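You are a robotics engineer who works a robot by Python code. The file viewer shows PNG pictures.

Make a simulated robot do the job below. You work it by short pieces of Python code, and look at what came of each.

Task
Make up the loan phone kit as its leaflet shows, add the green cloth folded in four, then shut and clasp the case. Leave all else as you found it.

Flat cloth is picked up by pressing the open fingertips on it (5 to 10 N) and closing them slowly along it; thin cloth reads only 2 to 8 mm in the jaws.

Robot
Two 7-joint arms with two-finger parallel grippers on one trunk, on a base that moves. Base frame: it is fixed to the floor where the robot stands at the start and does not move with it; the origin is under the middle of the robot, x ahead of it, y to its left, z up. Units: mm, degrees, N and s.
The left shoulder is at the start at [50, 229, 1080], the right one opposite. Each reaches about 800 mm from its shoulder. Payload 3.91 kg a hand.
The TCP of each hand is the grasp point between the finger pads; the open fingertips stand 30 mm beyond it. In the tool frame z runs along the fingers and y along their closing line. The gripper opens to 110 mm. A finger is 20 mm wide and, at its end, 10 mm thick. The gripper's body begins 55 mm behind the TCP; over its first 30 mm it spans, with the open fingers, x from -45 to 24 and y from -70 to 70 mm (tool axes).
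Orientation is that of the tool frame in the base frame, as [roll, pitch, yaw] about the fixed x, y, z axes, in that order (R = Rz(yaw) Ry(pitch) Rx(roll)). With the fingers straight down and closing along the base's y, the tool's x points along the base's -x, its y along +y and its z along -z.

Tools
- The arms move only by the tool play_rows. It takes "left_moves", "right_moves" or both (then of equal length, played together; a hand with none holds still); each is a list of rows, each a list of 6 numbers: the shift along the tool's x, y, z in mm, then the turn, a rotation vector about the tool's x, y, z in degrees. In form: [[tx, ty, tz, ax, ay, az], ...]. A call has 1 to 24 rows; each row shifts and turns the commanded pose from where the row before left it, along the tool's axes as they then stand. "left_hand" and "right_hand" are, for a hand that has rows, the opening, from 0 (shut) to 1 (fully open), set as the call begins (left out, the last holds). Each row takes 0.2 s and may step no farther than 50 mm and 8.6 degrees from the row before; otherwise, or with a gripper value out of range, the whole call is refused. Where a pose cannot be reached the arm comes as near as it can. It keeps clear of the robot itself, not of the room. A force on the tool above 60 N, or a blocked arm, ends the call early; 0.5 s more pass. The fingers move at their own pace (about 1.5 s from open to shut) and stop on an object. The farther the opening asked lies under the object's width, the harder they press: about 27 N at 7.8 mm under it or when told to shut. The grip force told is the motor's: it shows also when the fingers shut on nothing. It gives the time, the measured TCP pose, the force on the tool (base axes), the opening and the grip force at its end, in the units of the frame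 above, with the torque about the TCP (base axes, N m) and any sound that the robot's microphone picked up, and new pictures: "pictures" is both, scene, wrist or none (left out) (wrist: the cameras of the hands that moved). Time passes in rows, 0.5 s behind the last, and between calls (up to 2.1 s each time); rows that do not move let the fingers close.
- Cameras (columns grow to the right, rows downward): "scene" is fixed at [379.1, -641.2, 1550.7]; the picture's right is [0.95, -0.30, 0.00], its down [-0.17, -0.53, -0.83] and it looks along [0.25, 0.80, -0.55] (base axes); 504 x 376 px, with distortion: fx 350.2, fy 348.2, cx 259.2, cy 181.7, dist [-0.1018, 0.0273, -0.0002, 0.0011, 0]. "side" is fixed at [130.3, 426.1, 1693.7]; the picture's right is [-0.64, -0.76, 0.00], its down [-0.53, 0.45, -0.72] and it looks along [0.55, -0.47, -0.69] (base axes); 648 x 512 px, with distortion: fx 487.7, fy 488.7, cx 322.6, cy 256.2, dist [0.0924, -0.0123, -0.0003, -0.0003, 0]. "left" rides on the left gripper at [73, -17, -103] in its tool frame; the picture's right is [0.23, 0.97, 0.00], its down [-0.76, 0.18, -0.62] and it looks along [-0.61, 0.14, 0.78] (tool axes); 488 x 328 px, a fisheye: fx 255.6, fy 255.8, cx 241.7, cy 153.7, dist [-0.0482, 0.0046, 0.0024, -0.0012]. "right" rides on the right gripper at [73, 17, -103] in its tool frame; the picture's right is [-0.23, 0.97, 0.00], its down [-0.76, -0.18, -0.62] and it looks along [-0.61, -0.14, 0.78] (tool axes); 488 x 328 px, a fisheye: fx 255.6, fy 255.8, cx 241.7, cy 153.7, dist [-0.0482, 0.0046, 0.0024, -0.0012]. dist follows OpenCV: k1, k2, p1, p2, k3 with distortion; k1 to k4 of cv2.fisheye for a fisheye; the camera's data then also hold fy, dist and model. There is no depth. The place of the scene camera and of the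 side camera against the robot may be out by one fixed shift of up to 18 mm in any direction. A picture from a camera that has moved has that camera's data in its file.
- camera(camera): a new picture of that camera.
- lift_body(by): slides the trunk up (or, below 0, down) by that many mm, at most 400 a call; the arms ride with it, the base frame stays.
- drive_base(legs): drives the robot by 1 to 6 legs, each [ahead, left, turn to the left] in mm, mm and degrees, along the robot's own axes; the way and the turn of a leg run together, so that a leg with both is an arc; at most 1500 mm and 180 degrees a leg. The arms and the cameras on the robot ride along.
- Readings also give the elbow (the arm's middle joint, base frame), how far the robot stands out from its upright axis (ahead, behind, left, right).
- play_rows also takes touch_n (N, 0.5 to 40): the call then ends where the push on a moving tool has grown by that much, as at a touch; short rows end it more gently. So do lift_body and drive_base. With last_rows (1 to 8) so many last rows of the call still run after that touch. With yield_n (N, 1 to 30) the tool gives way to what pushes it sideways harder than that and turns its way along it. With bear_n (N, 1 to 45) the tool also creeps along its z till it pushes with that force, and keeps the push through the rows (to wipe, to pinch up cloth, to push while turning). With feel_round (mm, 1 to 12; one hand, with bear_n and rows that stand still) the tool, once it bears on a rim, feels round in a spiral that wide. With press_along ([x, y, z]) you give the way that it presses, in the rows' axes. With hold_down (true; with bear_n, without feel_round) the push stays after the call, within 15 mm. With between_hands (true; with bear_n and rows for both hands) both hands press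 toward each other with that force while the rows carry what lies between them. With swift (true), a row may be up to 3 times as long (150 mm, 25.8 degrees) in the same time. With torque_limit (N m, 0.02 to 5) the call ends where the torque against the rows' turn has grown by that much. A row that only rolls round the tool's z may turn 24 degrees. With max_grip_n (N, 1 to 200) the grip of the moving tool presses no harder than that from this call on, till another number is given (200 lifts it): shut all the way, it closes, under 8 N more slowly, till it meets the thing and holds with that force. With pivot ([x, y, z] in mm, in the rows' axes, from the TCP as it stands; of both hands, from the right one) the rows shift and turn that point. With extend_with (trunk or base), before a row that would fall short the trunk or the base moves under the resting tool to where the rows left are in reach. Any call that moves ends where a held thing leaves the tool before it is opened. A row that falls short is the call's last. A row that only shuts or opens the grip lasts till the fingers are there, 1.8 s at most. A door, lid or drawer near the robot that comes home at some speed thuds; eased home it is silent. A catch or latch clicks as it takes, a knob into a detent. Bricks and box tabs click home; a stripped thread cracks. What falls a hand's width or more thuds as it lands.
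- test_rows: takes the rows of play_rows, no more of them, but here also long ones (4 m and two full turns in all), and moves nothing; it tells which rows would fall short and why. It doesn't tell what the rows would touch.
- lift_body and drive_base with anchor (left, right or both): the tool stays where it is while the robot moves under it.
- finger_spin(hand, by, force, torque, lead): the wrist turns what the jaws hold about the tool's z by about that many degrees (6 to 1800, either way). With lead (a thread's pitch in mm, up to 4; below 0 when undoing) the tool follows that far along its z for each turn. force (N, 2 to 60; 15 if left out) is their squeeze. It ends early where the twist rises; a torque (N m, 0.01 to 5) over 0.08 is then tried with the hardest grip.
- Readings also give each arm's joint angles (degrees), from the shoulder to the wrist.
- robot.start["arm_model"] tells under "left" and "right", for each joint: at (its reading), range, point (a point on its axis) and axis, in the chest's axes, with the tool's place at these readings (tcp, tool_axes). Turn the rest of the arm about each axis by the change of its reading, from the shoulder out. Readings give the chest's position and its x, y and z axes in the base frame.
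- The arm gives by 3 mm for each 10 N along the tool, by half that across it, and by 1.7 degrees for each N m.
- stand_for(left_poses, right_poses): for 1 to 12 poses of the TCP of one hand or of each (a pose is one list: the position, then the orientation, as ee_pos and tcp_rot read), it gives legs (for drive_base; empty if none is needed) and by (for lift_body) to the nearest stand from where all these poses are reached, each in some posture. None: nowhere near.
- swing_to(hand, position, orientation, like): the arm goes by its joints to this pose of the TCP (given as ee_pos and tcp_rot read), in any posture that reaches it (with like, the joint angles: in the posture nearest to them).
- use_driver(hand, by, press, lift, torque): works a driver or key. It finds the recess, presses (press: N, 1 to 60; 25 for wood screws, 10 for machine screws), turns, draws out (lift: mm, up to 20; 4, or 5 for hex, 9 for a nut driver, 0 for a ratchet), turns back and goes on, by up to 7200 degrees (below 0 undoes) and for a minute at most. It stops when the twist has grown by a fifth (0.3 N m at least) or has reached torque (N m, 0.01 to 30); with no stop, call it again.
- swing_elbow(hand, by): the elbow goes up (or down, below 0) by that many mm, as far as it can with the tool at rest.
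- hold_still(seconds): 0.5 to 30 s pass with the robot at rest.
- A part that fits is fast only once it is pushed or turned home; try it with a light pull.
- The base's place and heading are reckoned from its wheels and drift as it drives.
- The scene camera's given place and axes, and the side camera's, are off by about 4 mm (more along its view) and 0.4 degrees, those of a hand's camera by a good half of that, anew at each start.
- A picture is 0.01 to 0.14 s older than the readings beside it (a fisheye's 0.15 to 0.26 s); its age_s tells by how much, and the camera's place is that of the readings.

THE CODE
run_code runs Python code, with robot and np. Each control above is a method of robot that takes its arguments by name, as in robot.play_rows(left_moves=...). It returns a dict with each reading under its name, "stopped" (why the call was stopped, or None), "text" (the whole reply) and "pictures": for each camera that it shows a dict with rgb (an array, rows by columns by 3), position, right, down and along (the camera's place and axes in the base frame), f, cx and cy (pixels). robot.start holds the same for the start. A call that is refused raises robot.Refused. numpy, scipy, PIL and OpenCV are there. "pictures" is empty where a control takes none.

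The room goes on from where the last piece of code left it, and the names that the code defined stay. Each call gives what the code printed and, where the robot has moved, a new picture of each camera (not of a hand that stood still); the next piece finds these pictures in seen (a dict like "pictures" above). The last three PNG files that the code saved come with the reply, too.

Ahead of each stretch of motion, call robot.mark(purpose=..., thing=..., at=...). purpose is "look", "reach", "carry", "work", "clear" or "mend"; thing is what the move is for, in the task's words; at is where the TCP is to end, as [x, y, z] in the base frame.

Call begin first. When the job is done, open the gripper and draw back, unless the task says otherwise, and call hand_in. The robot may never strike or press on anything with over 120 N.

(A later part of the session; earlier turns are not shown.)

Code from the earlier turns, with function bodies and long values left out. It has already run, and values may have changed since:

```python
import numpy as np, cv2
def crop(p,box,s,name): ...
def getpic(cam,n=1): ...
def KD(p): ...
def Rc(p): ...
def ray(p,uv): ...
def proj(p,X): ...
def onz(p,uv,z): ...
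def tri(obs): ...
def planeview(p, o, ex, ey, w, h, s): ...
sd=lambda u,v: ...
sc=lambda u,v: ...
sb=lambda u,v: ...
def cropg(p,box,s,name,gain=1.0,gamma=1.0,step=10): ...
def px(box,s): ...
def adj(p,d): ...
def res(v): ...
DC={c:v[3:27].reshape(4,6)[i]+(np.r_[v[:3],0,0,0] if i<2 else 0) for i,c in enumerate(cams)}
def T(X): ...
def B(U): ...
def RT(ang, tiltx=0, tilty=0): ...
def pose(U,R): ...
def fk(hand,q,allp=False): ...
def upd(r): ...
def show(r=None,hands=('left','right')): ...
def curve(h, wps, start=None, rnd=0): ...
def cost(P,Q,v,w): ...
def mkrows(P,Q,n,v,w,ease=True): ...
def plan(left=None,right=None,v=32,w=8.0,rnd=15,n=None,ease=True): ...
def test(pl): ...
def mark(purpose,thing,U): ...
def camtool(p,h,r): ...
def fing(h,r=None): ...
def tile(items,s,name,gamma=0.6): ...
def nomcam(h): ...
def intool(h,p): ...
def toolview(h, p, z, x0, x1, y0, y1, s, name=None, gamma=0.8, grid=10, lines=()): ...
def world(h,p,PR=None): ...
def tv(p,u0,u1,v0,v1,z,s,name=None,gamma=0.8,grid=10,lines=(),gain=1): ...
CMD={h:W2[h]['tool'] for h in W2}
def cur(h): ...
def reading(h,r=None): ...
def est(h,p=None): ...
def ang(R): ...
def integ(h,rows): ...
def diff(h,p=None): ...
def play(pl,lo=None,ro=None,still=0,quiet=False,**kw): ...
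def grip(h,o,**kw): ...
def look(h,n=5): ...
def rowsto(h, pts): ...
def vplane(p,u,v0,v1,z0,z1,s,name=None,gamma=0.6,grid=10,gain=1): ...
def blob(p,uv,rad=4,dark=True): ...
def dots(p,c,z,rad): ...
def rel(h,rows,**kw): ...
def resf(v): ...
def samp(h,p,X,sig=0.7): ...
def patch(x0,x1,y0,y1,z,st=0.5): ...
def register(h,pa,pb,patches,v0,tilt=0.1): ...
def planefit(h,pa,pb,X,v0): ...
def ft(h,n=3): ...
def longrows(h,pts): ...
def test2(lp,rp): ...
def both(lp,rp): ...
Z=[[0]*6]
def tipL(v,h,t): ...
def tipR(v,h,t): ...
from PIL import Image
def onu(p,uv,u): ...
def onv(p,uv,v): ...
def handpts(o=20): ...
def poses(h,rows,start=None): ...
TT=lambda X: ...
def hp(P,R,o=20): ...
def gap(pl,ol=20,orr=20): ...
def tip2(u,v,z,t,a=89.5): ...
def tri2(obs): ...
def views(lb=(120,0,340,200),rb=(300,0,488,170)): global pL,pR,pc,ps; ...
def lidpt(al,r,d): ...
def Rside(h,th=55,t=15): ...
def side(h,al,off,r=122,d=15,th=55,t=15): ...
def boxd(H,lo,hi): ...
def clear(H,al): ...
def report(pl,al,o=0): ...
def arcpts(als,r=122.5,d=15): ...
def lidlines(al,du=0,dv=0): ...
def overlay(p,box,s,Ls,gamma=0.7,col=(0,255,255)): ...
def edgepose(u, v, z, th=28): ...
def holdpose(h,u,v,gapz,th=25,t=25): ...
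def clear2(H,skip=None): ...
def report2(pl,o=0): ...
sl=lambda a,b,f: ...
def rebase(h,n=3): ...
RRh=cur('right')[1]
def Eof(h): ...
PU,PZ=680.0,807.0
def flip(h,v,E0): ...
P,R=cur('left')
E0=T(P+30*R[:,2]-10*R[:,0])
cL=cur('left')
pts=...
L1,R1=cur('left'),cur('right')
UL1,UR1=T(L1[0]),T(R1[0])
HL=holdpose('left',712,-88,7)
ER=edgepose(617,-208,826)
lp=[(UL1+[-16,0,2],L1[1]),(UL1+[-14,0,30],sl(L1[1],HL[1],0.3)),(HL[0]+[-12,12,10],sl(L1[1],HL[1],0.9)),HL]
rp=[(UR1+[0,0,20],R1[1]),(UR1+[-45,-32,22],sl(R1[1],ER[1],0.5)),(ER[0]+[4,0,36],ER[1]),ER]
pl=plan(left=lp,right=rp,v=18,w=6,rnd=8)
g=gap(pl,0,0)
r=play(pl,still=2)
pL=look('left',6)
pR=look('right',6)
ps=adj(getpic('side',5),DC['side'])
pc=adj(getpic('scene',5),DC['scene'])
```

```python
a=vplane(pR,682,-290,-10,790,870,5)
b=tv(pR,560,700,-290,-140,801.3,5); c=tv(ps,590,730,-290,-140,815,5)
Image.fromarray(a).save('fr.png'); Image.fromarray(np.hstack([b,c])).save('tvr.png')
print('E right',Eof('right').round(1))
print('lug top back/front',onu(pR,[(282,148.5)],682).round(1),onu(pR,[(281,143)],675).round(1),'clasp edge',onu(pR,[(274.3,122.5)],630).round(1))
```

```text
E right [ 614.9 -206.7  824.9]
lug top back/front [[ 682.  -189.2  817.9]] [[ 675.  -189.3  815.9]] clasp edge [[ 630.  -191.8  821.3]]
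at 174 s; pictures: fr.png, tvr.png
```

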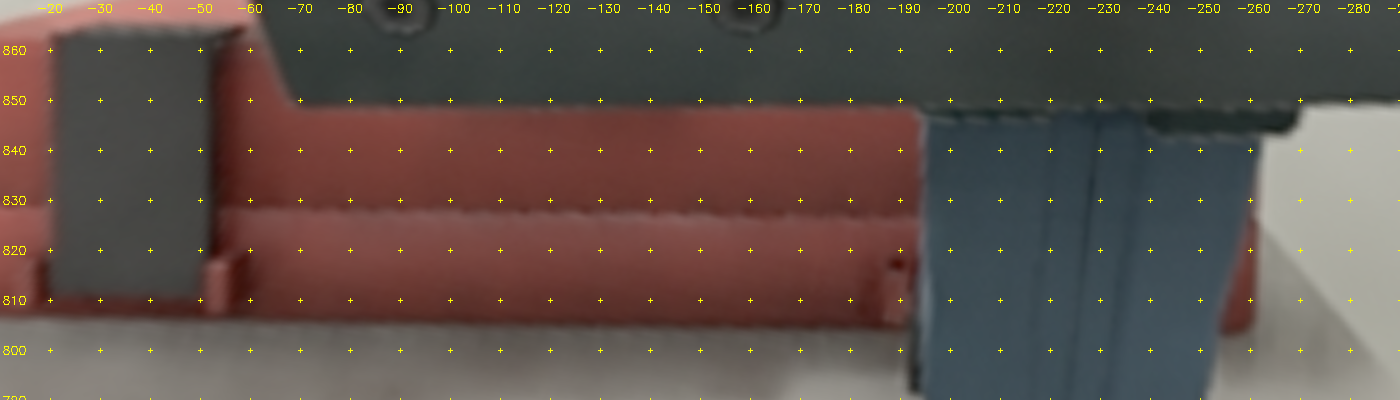

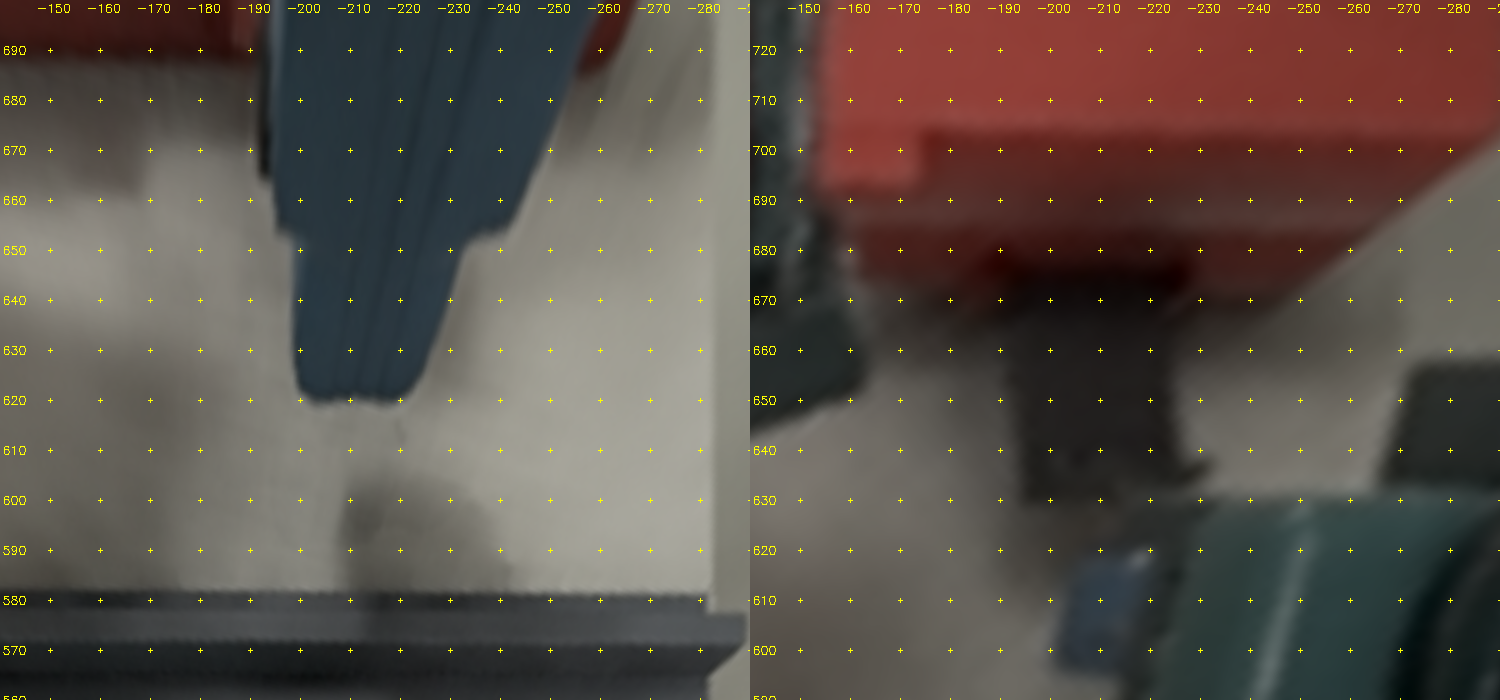

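```python
print(rebase('left').round(1),rebase('right').round(1))
UL=T(cur('left')[0]); RLh=cur('left')[1]
pl=both([(UL+[0,0.5,-2],RLh),(UL+[0,1,-3.5],RLh),(UL+[0,1,-4.5],RLh)],[edgepose(619,-207.3,819),edgepose(622,-207.3,815.5),edgepose(624,-207.3,814.2)])
mark('reach','case lid',UL+[0,1,-7])
r=play(pl)
dn=[float(x) for x in RLh.T@np.array([0,0,-1.])]
mark('work','case lid',UL+[0,1,-7])
r=play({'left_moves':Z*4},bear_n=16,press_along=dn,hold_down=True)
cR=cur('right')
mark('reach','right clasp',edgepose(632,-207.3,813.5)[0])
pl=rowsto('right',[edgepose(624+1.6*k,-207.3,813.6) for k in range(1,10)])
r=play(pl,touch_n=2)
print('E',Eof('right').round(1))
ps=adj(getpic('side',5),DC['side']); pc=adj(getpic('scene',5),DC['scene'])
Image.fromarray(np.hstack([overlay(ps,(310,270,380,340),12,[]),overlay(pc,(270,240,340,310),12,[])])).save('sc8.png')
```

```text
left est-cmd [-0.2 -1.5 -0.2] [ 0.41 -0.11 -0.05]
right est-cmd [-1.5  0.8 -0.9] [-0.46  0.38  0.2 ]
[708.1 -85.  894.4] [ 592.4 -206.9  846.9]
t 174.6 stopped None | base [173.3, -63.7, 9.8] chest [173.2, -59.6, 1082.7]
left T [708.2 -83.6 889.7] ang 179.7 z [ 0.384 -0.417 -0.824] F [-0.3 -0.   0.4] M [0.04 0.01 0.03] open 0.2 grip 0.2 q [73.5, 25.2, -74.5, 92.9, 64.8, -65.8, 60.2]
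right T [ 601.  -207.   835.5] ang -179.6 z [ 0.462 -0.004 -0.887] F [ 0.3 -0.8 -0.4] M [ 0.04 -0.03  0.01] open 0.0 grip 0.0 q [89.7, 38.6, -105.7, 122.0, -127.2, 76.0, -89.0]
  >> left joints allow a turn about the tool's z of: [240.0, -160.0]
  >> right joints allow a turn about the tool's z of: [300.0, -110.0]
  cmd left [708.1 -84.  889.9] -180.0 meas-cmd [ 0.1  0.4 -0.2] [ 0.45 -0.1  -0.09]
  cmd right [ 601.1 -207.3  836. ] -180.0 meas-cmd [-0.1  0.3 -0.5] [-0.36  0.5   0.21]
t 175.6 stopped None | base [173.3, -63.7, 9.8] chest [172.4, -59.4, 1082.4]
left T [707.8 -83.  888.8] ang 179.9 z [ 0.394 -0.423 -0.816] F [-2.6  1.4 15.2] M [-0.02 -0.01  0.01] open 0.2 grip 0.1 q [72.8, 25.5, -74.5, 93.1, 64.0, -64.9, 60.2]
  >> left joints allow a turn about the tool's z of: [240.0, -160.0]
  cmd left [707.8 -83.  888.8] 179.9 meas-cmd [0. 0. 0.] [0. 0. 0.]
t 177.5 stopped stopped in row 7 (right hand): the force on the tool changed by as much as was asked; the commanded pose now lies on the row's line, as far along as the tool got | base [173.3, -63.7, 9.8] chest [172.4, -59.4, 1082.3]
right T [ 609.  -207.4  834.4] ang -179.6 z [ 0.463 -0.005 -0.886] F [-0.9 -0.9  0.3] M [ 0.02  0.03 -0.04] open 0.0 grip 0.1 q [89.5, 38.2, -105.6, 120.1, -126.9, 75.1, -90.2]
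  >> right joints allow a turn about the tool's z of: [310.0, -100.0]
  >> stopped in row 7 (right hand): the force on the tool changed by as much as was asked; the commanded pose now lies on the row's line, as far along as the tool got
  cmd right [ 609.  -207.4  834.4] -179.6 meas-cmd [0. 0. 0.] [0. 0. 0.]
E [ 631.7 -207.5  812.4]
at 178 s; pictures: scene, right, left, side, sc8.png
```

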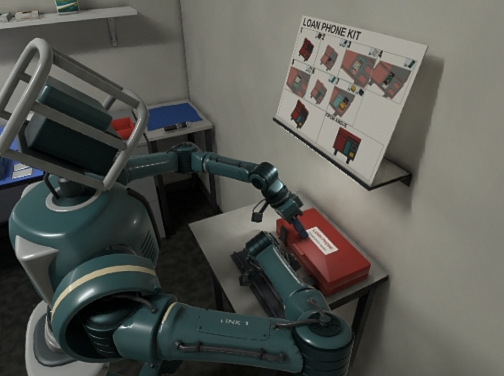

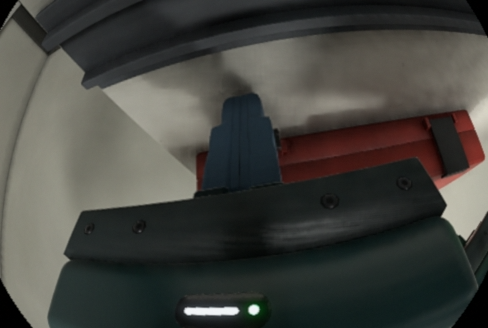

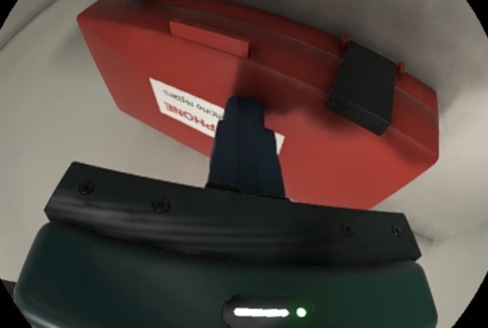

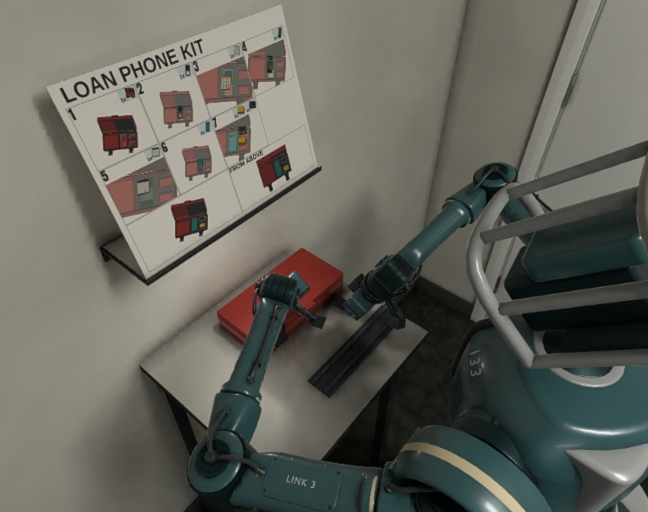

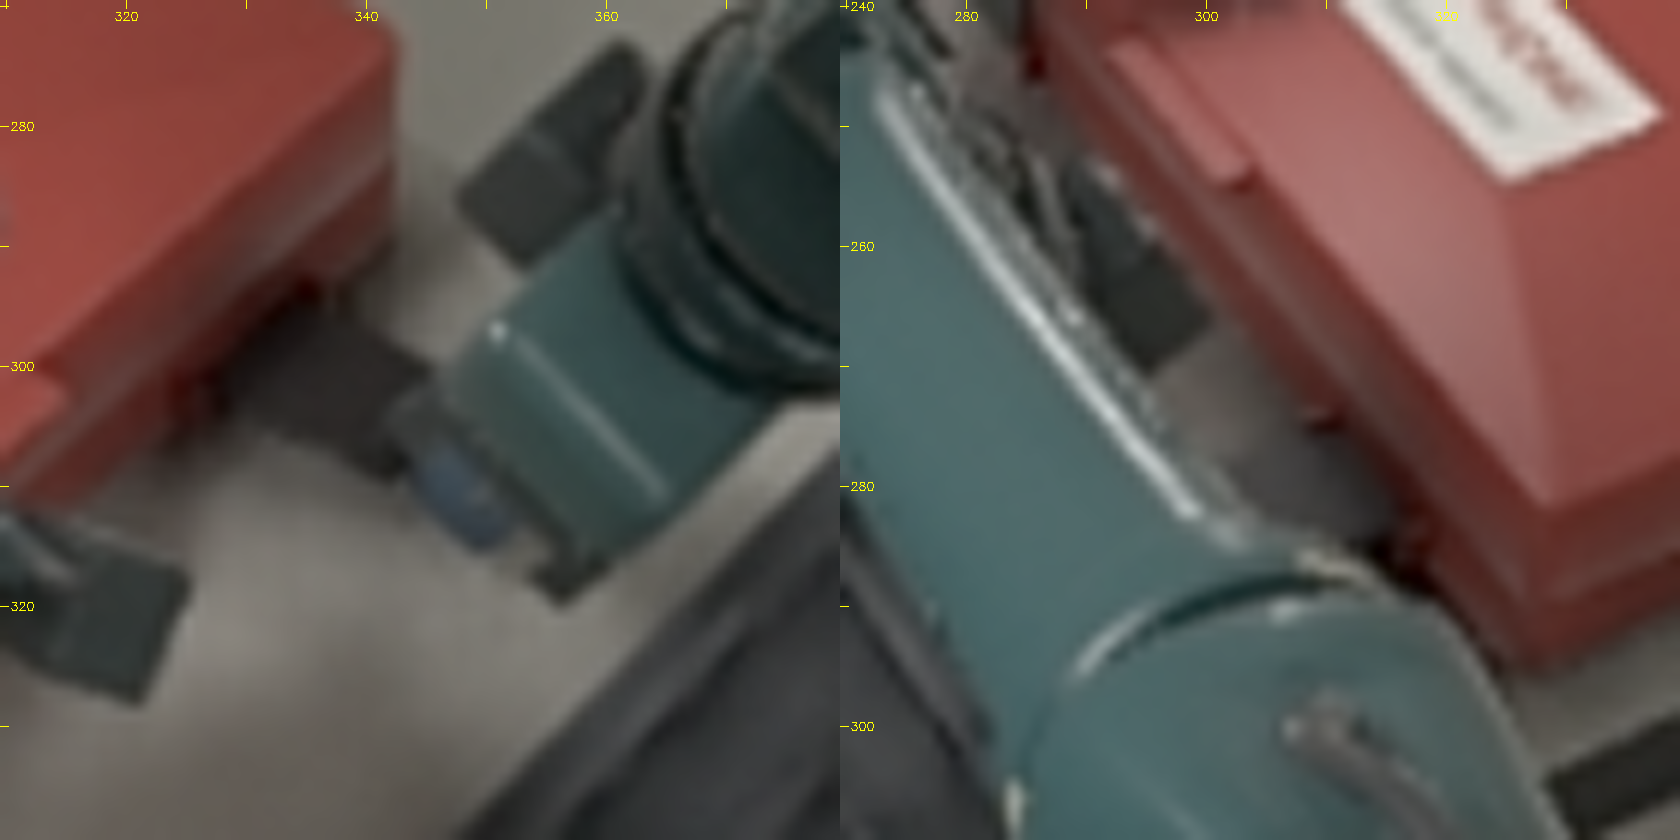

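```python
CMD['right']=(CMD['right'][0],cR[1])
P,R=cur('right'); E0=T(P+30*R[:,2]-10*R[:,0]); print(E0.round(1))
pts=flip('right',-207.4,E0)+[edgepose(u,-207.4,z) for u,z in [(670,849.8),(674,850.7),(677,851),(679.5,851),(681.5,851),(683,851),(684.5,851),(686,851)]]
mark('work','right clasp',edgepose(679,-207.4,851)[0])
r=play(rowsto('right',pts),touch_n=11)
print('E',Eof('right').round(1), [l for l in r['text'].split('\n') if 'left_ft' in l or 'pressing' in l or 'heard' in l])
pR=look('right',1);pL=look('left',4); pR=look('right',4)
ps=adj(getpic('side',5),DC['side']); pc=adj(getpic('scene',5),DC['scene'])
Image.fromarray(np.hstack([cropg(pL,(40,0,190,150),5,None,gamma=0.6),cropg(pR,(150,20,350,170),5,None,gamma=0.6)])).save('l7.png')
Image.fromarray(np.hstack([overlay(ps,(300,250,370,320),12,[]),overlay(pc,(285,235,355,305),12,[])])).save('sc9.png')
```

```text
[ 631.9 -207.4  812.6]
t 181.6 stopped stopped in row 15 (right hand): the force on the tool changed by as much as was asked; the commanded pose now lies on the row's line, as far along as the tool got | base [173.4, -63.6, 9.8] chest [172.7, -59.4, 1082.3]
right T [ 655.5 -206.2  871.9] ang -179.5 z [ 0.454 -0.008 -0.891] F [ 0.9 -0.4 -0.7] M [0.   0.02 0.  ] open 0.0 grip 0.1 q [93.3, 36.5, -101.7, 111.2, -118.0, 74.4, -99.8]
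  >> right joints allow a turn about the tool's z of: [310.0, -80.0]
  >> heard: click
  >> stopped in row 15 (right hand): the force on the tool changed by as much as was asked; the commanded pose now lies on the row's line, as far along as the tool got
  cmd right [ 655.5 -206.2  871.9] -179.5 meas-cmd [0. 0. 0.] [0. 0. 0.]
E [ 678.  -206.3  849.7] ['left_ft_force: [1.3, 1.8, 15.8]', 'left_still pressing with: 16', 'heard: click']
right est-cmd [-0.6 -0.1  0.3] [0.02 0.09 0.06]
left est-cmd [ 1.  -0.2 -2.3] [-0.18 -0.14  0.15]
right est-cmd [-0.6 -0.1  0.3] [0.02 0.09 0.06]
at 182 s; pictures: scene, right, side, l7.png, sc9.png
```

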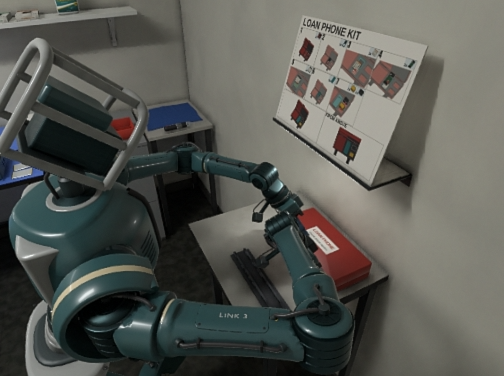

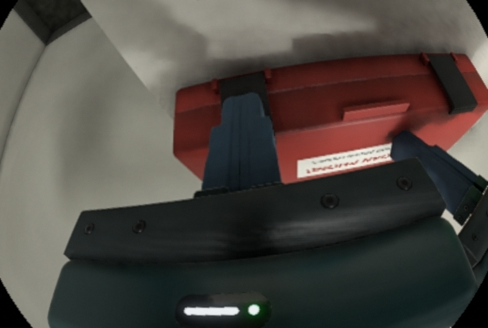

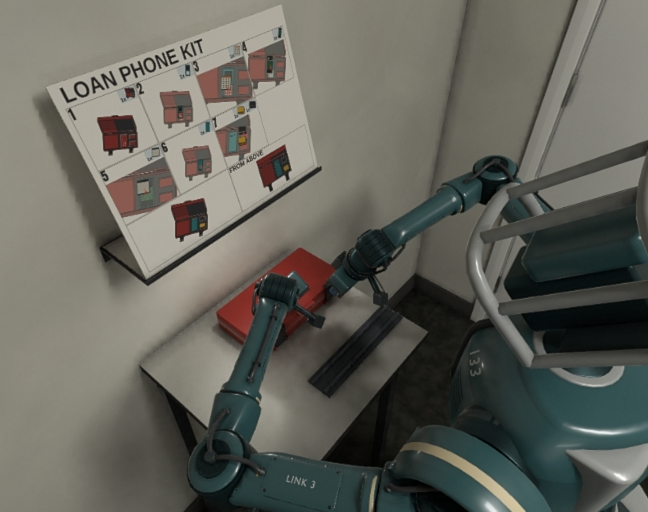

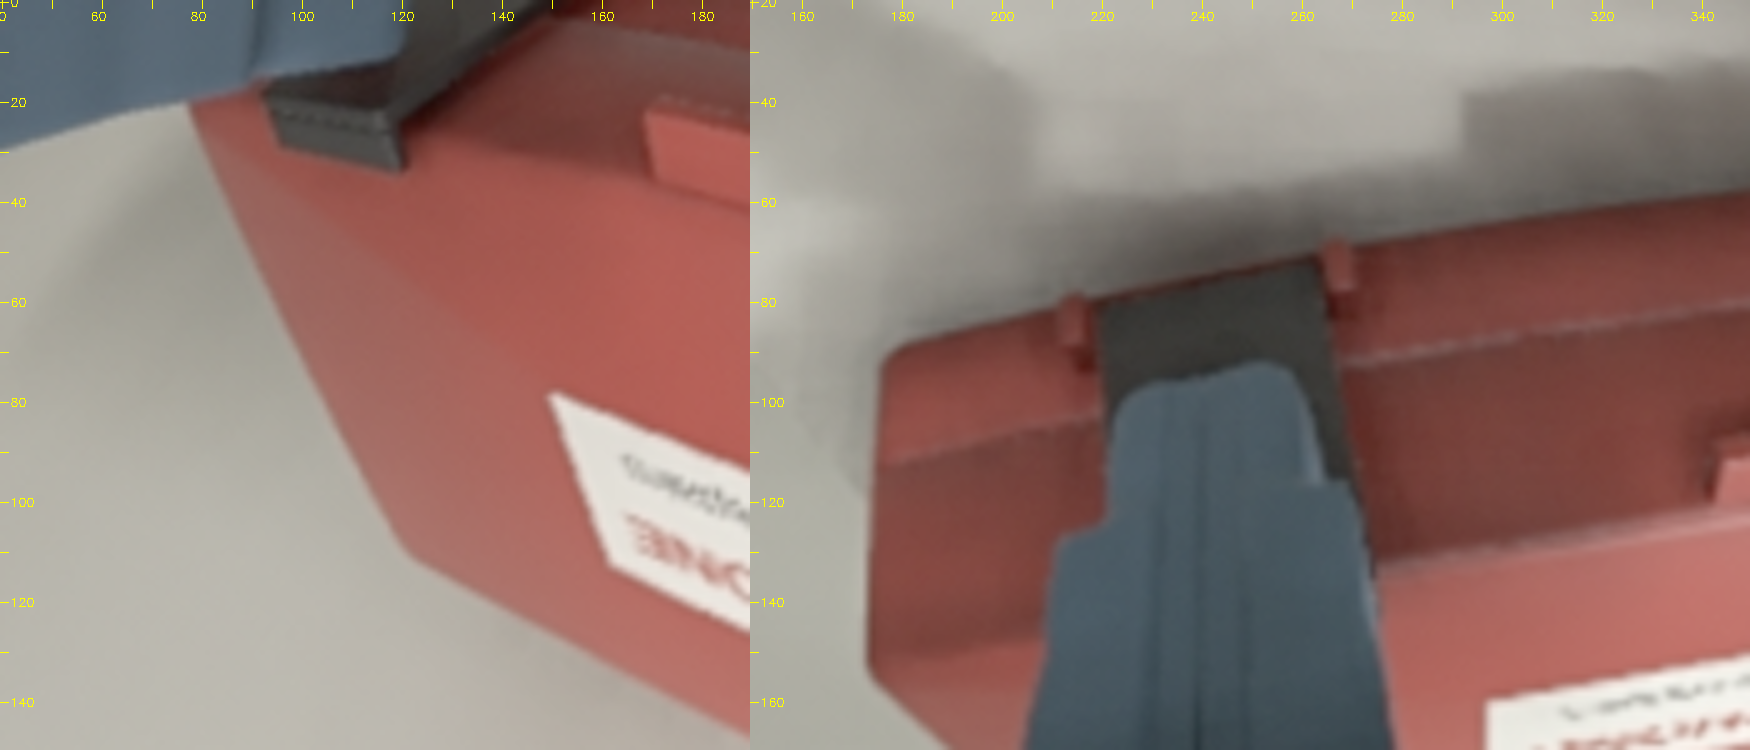

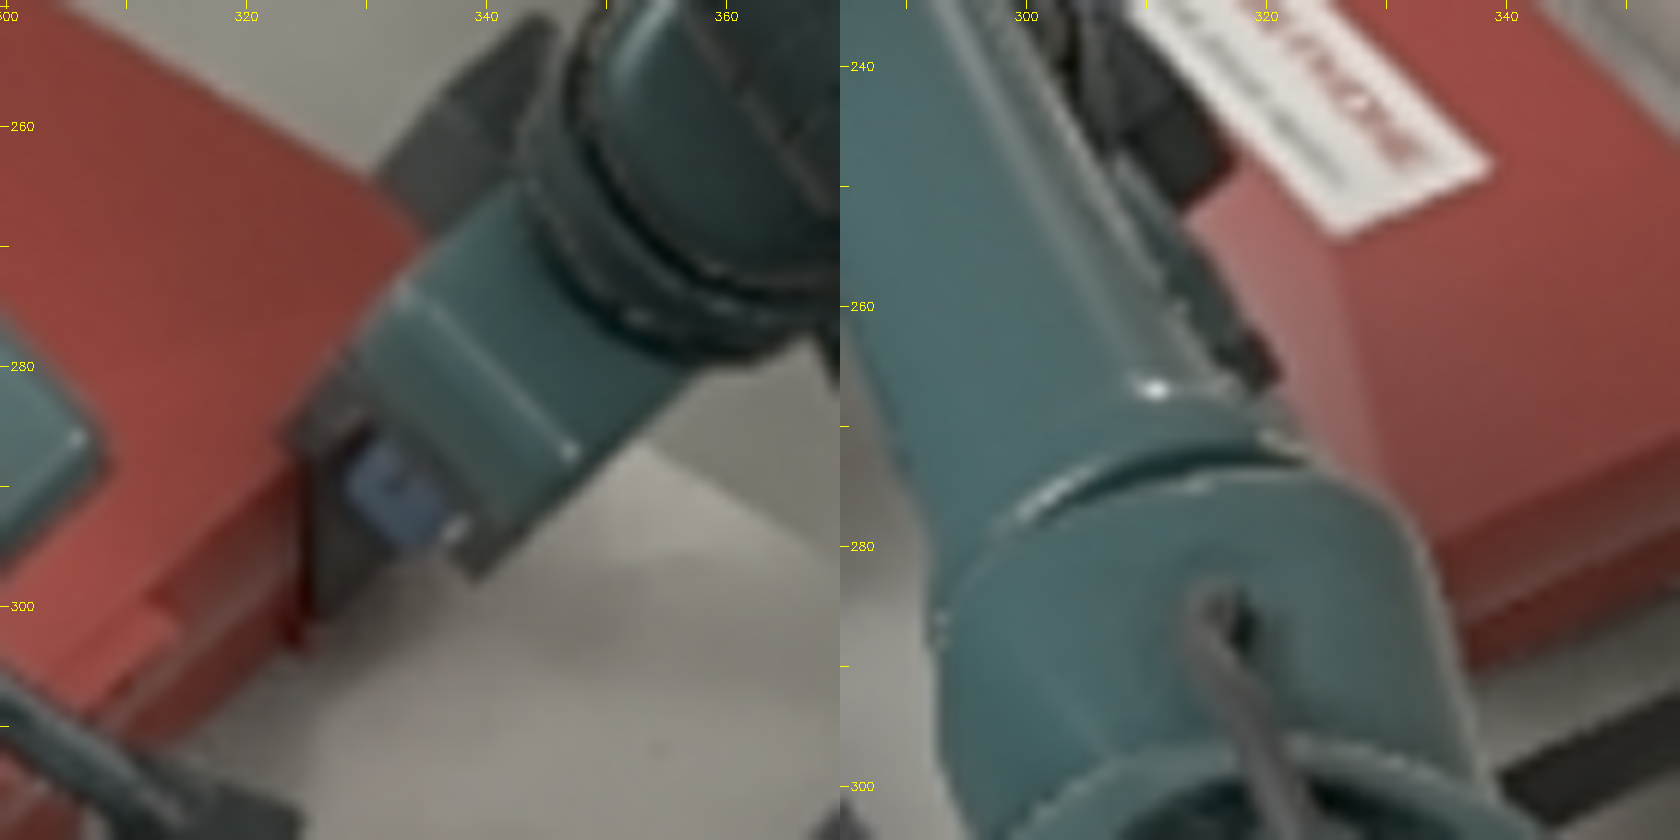

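```python
CMD['left']=(reading('left')[0]+np.array([0,0,-7.]),RLh); CMD['right']=(CMD['right'][0],cR[1])
UL1,UR1=T(cur('left')[0]),T(cur('right')[0])
FL=(np.array([560,40,975.]),RT(180,0,-35)); FR=(np.array([560,-260,965.]),RT(180,0,-35))
mark('clear','case',FL[0])
pl=both([(UL1+[0,0,12],RLh),(UL1+[-6,4,32],RLh)],[(UR1+[-8,0,1],cR[1]),(UR1+[-22,-2,10],cR[1])])
r=play(pl,quiet=True); print(r['stopped'])
pl=plan(left=[FL],right=[FR],v=32,w=7); test(pl); print(gap(pl,70,70)); report2(pl,70)
r=play(pl,lo=80,ro=80,max_grip_n=200,still=1)
pR=look('right',1);pL=look('left',6); pR=look('right',6)
ps=adj(getpic('side',8),DC['side']); pc=adj(getpic('scene',8),DC['scene'])
Image.fromarray(np.hstack([cropg(pL,(0,0,330,200),3,None,gamma=0.6),cropg(pR,(158,0,488,200),3,None,gamma=0.6)])).save('fin_h.png')
Image.fromarray(np.hstack([overlay(ps,(205,240,375,400),6,[]),overlay(pc,(225,180,395,340),6,[])])).save('fin_s.png')
```

```text
None
left_moves 8
right_moves 8
every row is in reach
[44, 65, 85, 106, 127, 149, 166, 176]
left_moves {'case': 17.0, 'tab': 45.7, 'shelf': 87.3, 'rack': 113.6, 'table': 71.0, 'clasp': 47.7}
   case [16, 28, 44, 65, 89, 115, 130, 138]
right_moves {'case': 32.5, 'tab': 29.8, 'shelf': 164.1, 'rack': 70.0, 'table': 56.2, 'clasp': 32.0}
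   case [32, 47, 63, 79, 95, 111, 124, 131]
t 184.5 stopped None | base [173.3, -63.7, 9.8] chest [173.2, -58.5, 1082.6]
left T [558.8  41.7 973. ] ang -180.0 z [ 0.575  0.002 -0.818] F [1.4 0.5 0.6] M [ 0.01 -0.    0.02] open 80.2 grip 0.0 q [85.7, 42.3, -74.6, 136.6, 61.2, -101.6, 87.3]
right T [ 559.5 -260.6  965.7] ang -179.5 z [ 0.569 -0.004 -0.822] F [ 0.1  0.6 -0.5] M [-0.02  0.   -0.01] open 80.1 grip 0.0 q [104.4, 54.4, -95.4, 139.3, -114.4, 85.2, -93.9]
  >> left joints allow a turn about the tool's z of: [270.0, -90.0]
  >> right joints allow a turn about the tool's z of: [280.0, -80.0]
  cmd left [560.  40. 975.] -180.0 meas-cmd [-1.2  1.7 -2. ] [ 0.08 -0.1   0.06]
  cmd right [ 560. -260.  965.] -180.0 meas-cmd [-0.5 -0.6  0.7] [-0.41  0.3   0.21]
right est-cmd [-0.2 -1.2  0.6] [-0.41  0.35  0.2 ]
left est-cmd [-1.7  1.4 -2.1] [ 0.05 -0.14  0.09]
right est-cmd [-0.2 -1.2  0.6] [-0.41  0.35  0.2 ]
at 185 s; pictures: scene, right, left, side, fin_h.png
```

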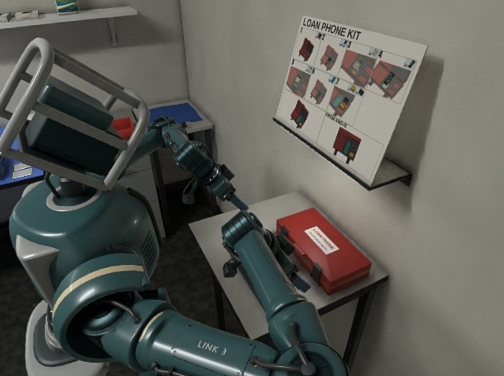

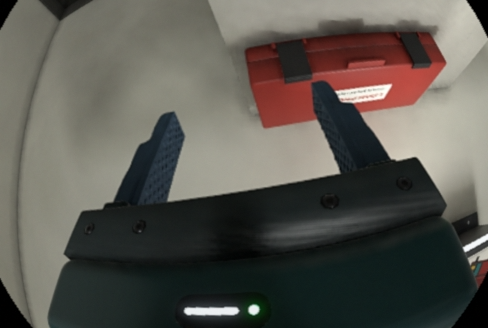

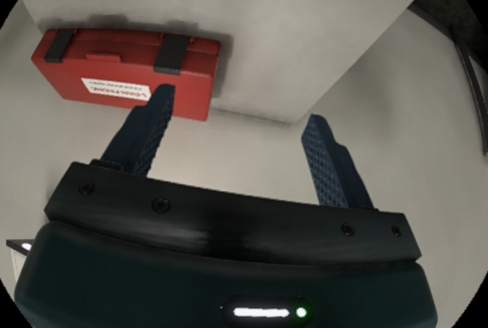

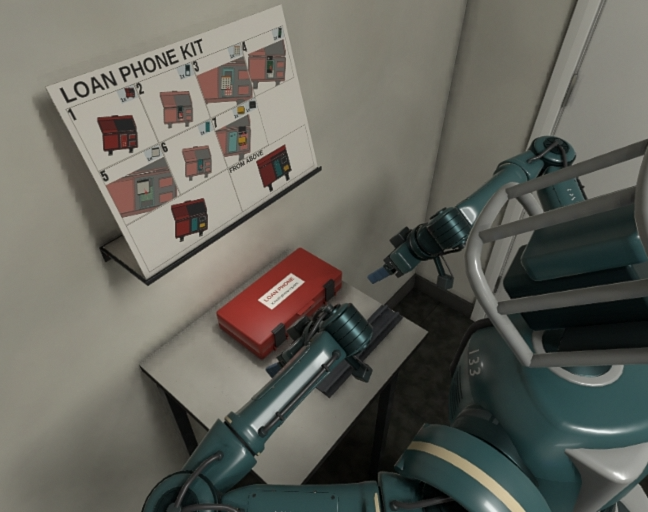

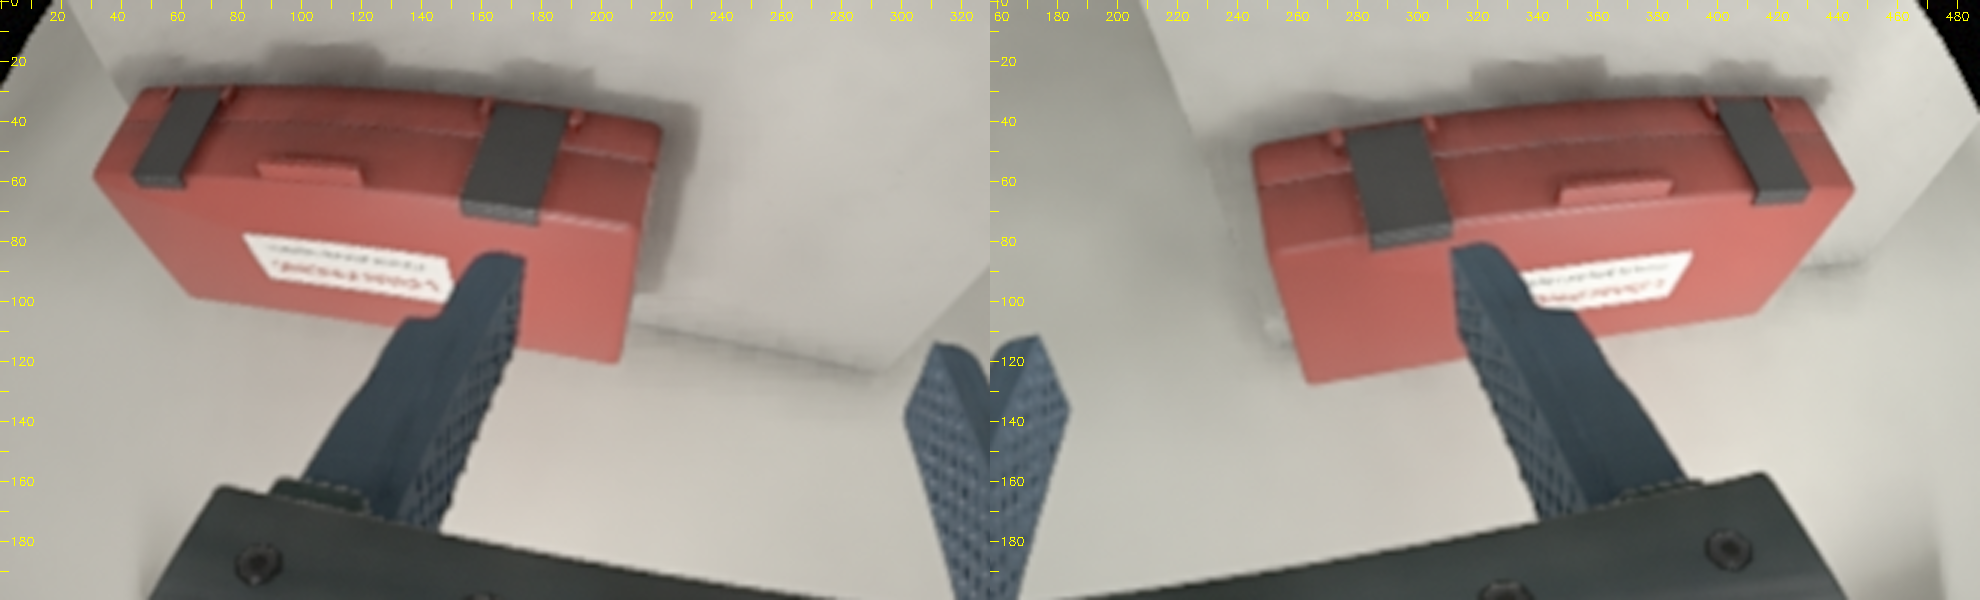

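```python
a=vplane(pL,678,-280,30,790,880,5); b=vplane(pR,678,-280,30,790,880,5)
Image.fromarray(np.vstack([a,b])).save('fin_front.png')
a=tv(pL,660,720,-280,30,858,5); b=tv(pR,660,720,-280,30,858,5); c=tv(ps,660,720,-280,30,858,5); d=tv(pc,660,720,-280,30,858,5)
Image.fromarray(np.vstack([a,b,c,d])).save('fin_top.png')
Image.fromarray(np.hstack([overlay(ps,(205,240,375,400),6,[]),overlay(pc,(225,180,395,340),6,[])])).save('fin_s2.png')
```

```text
at 185 s; pictures: fin_front.png, fin_top.png
```

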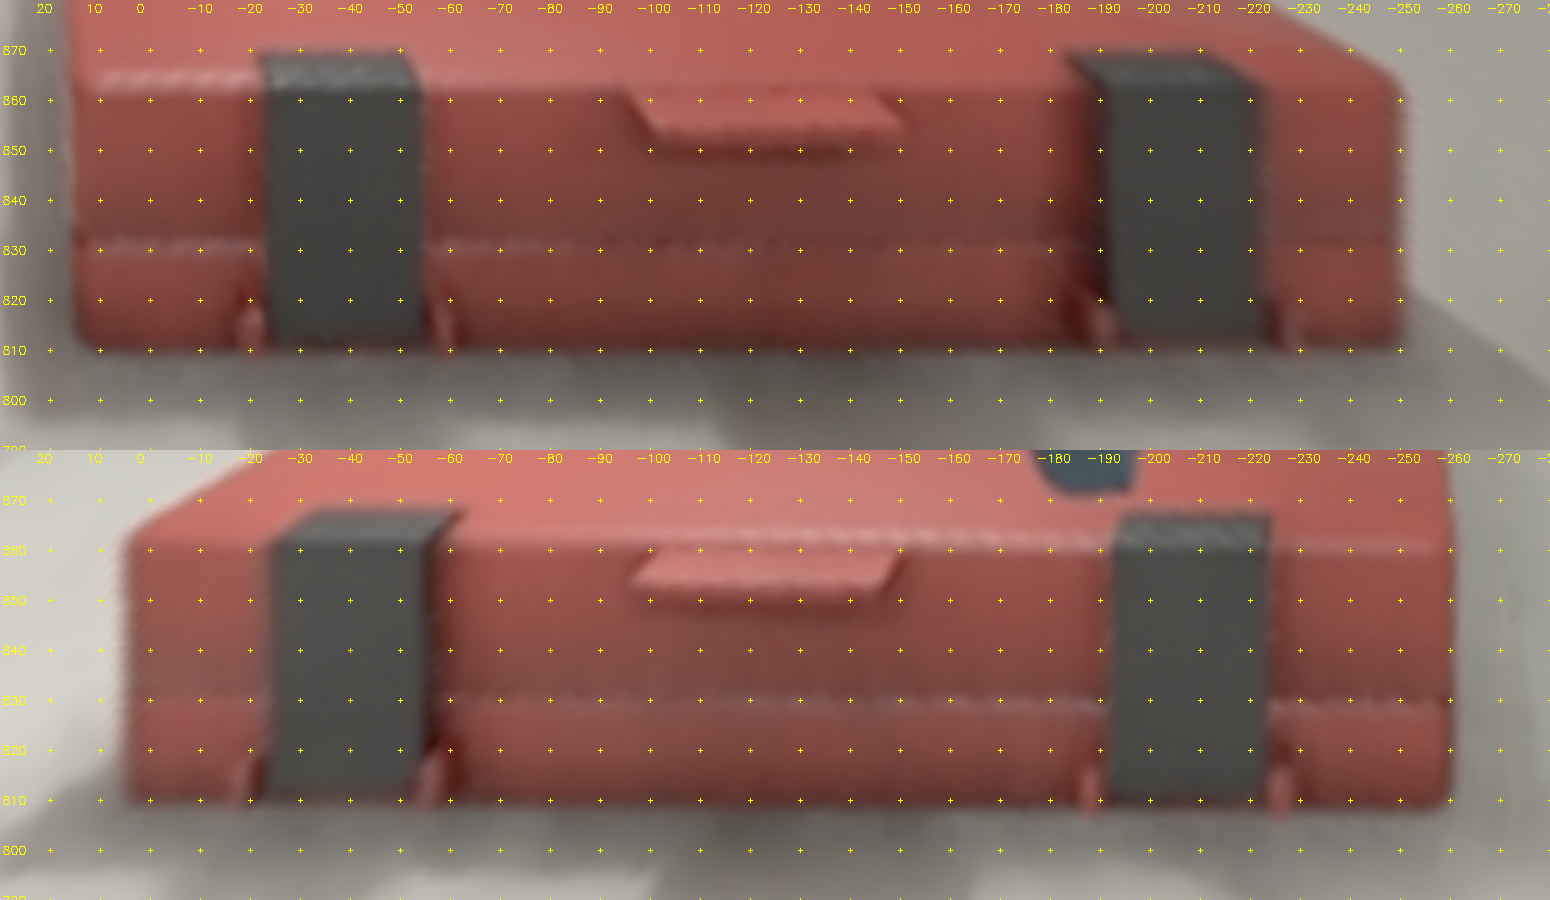

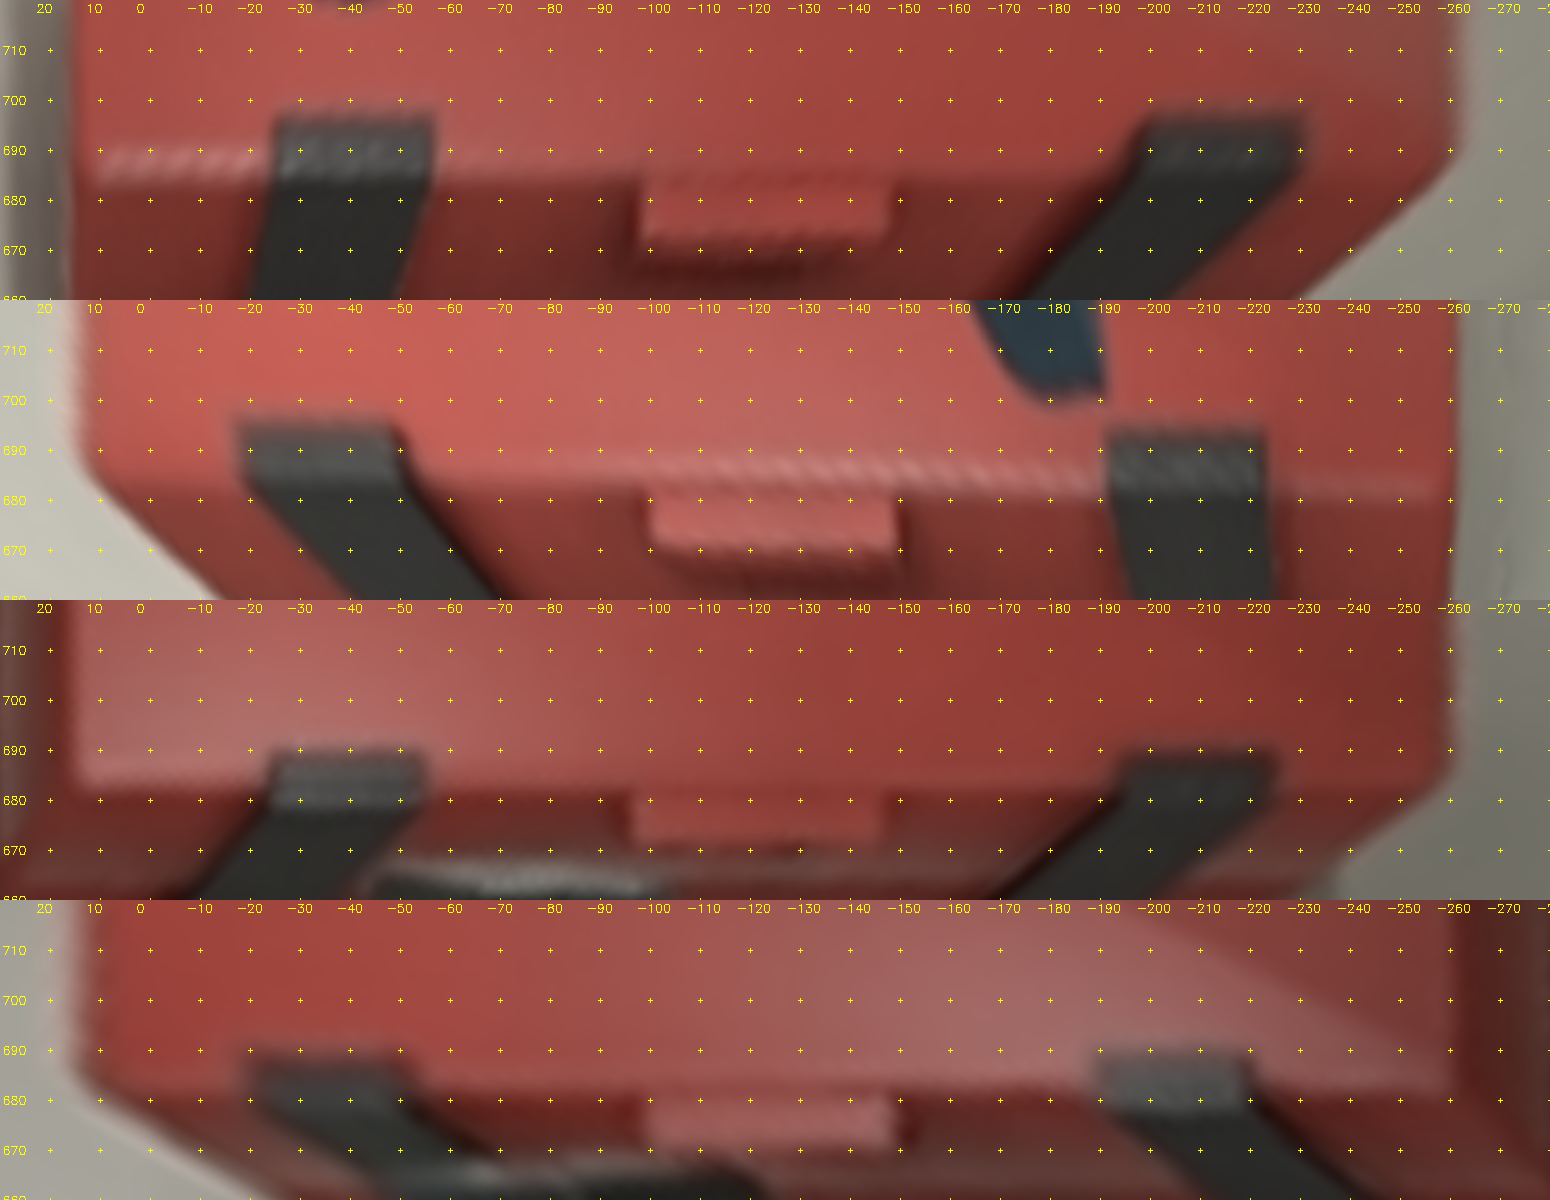

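Request:
hand_in()

```text
Handed in.
```

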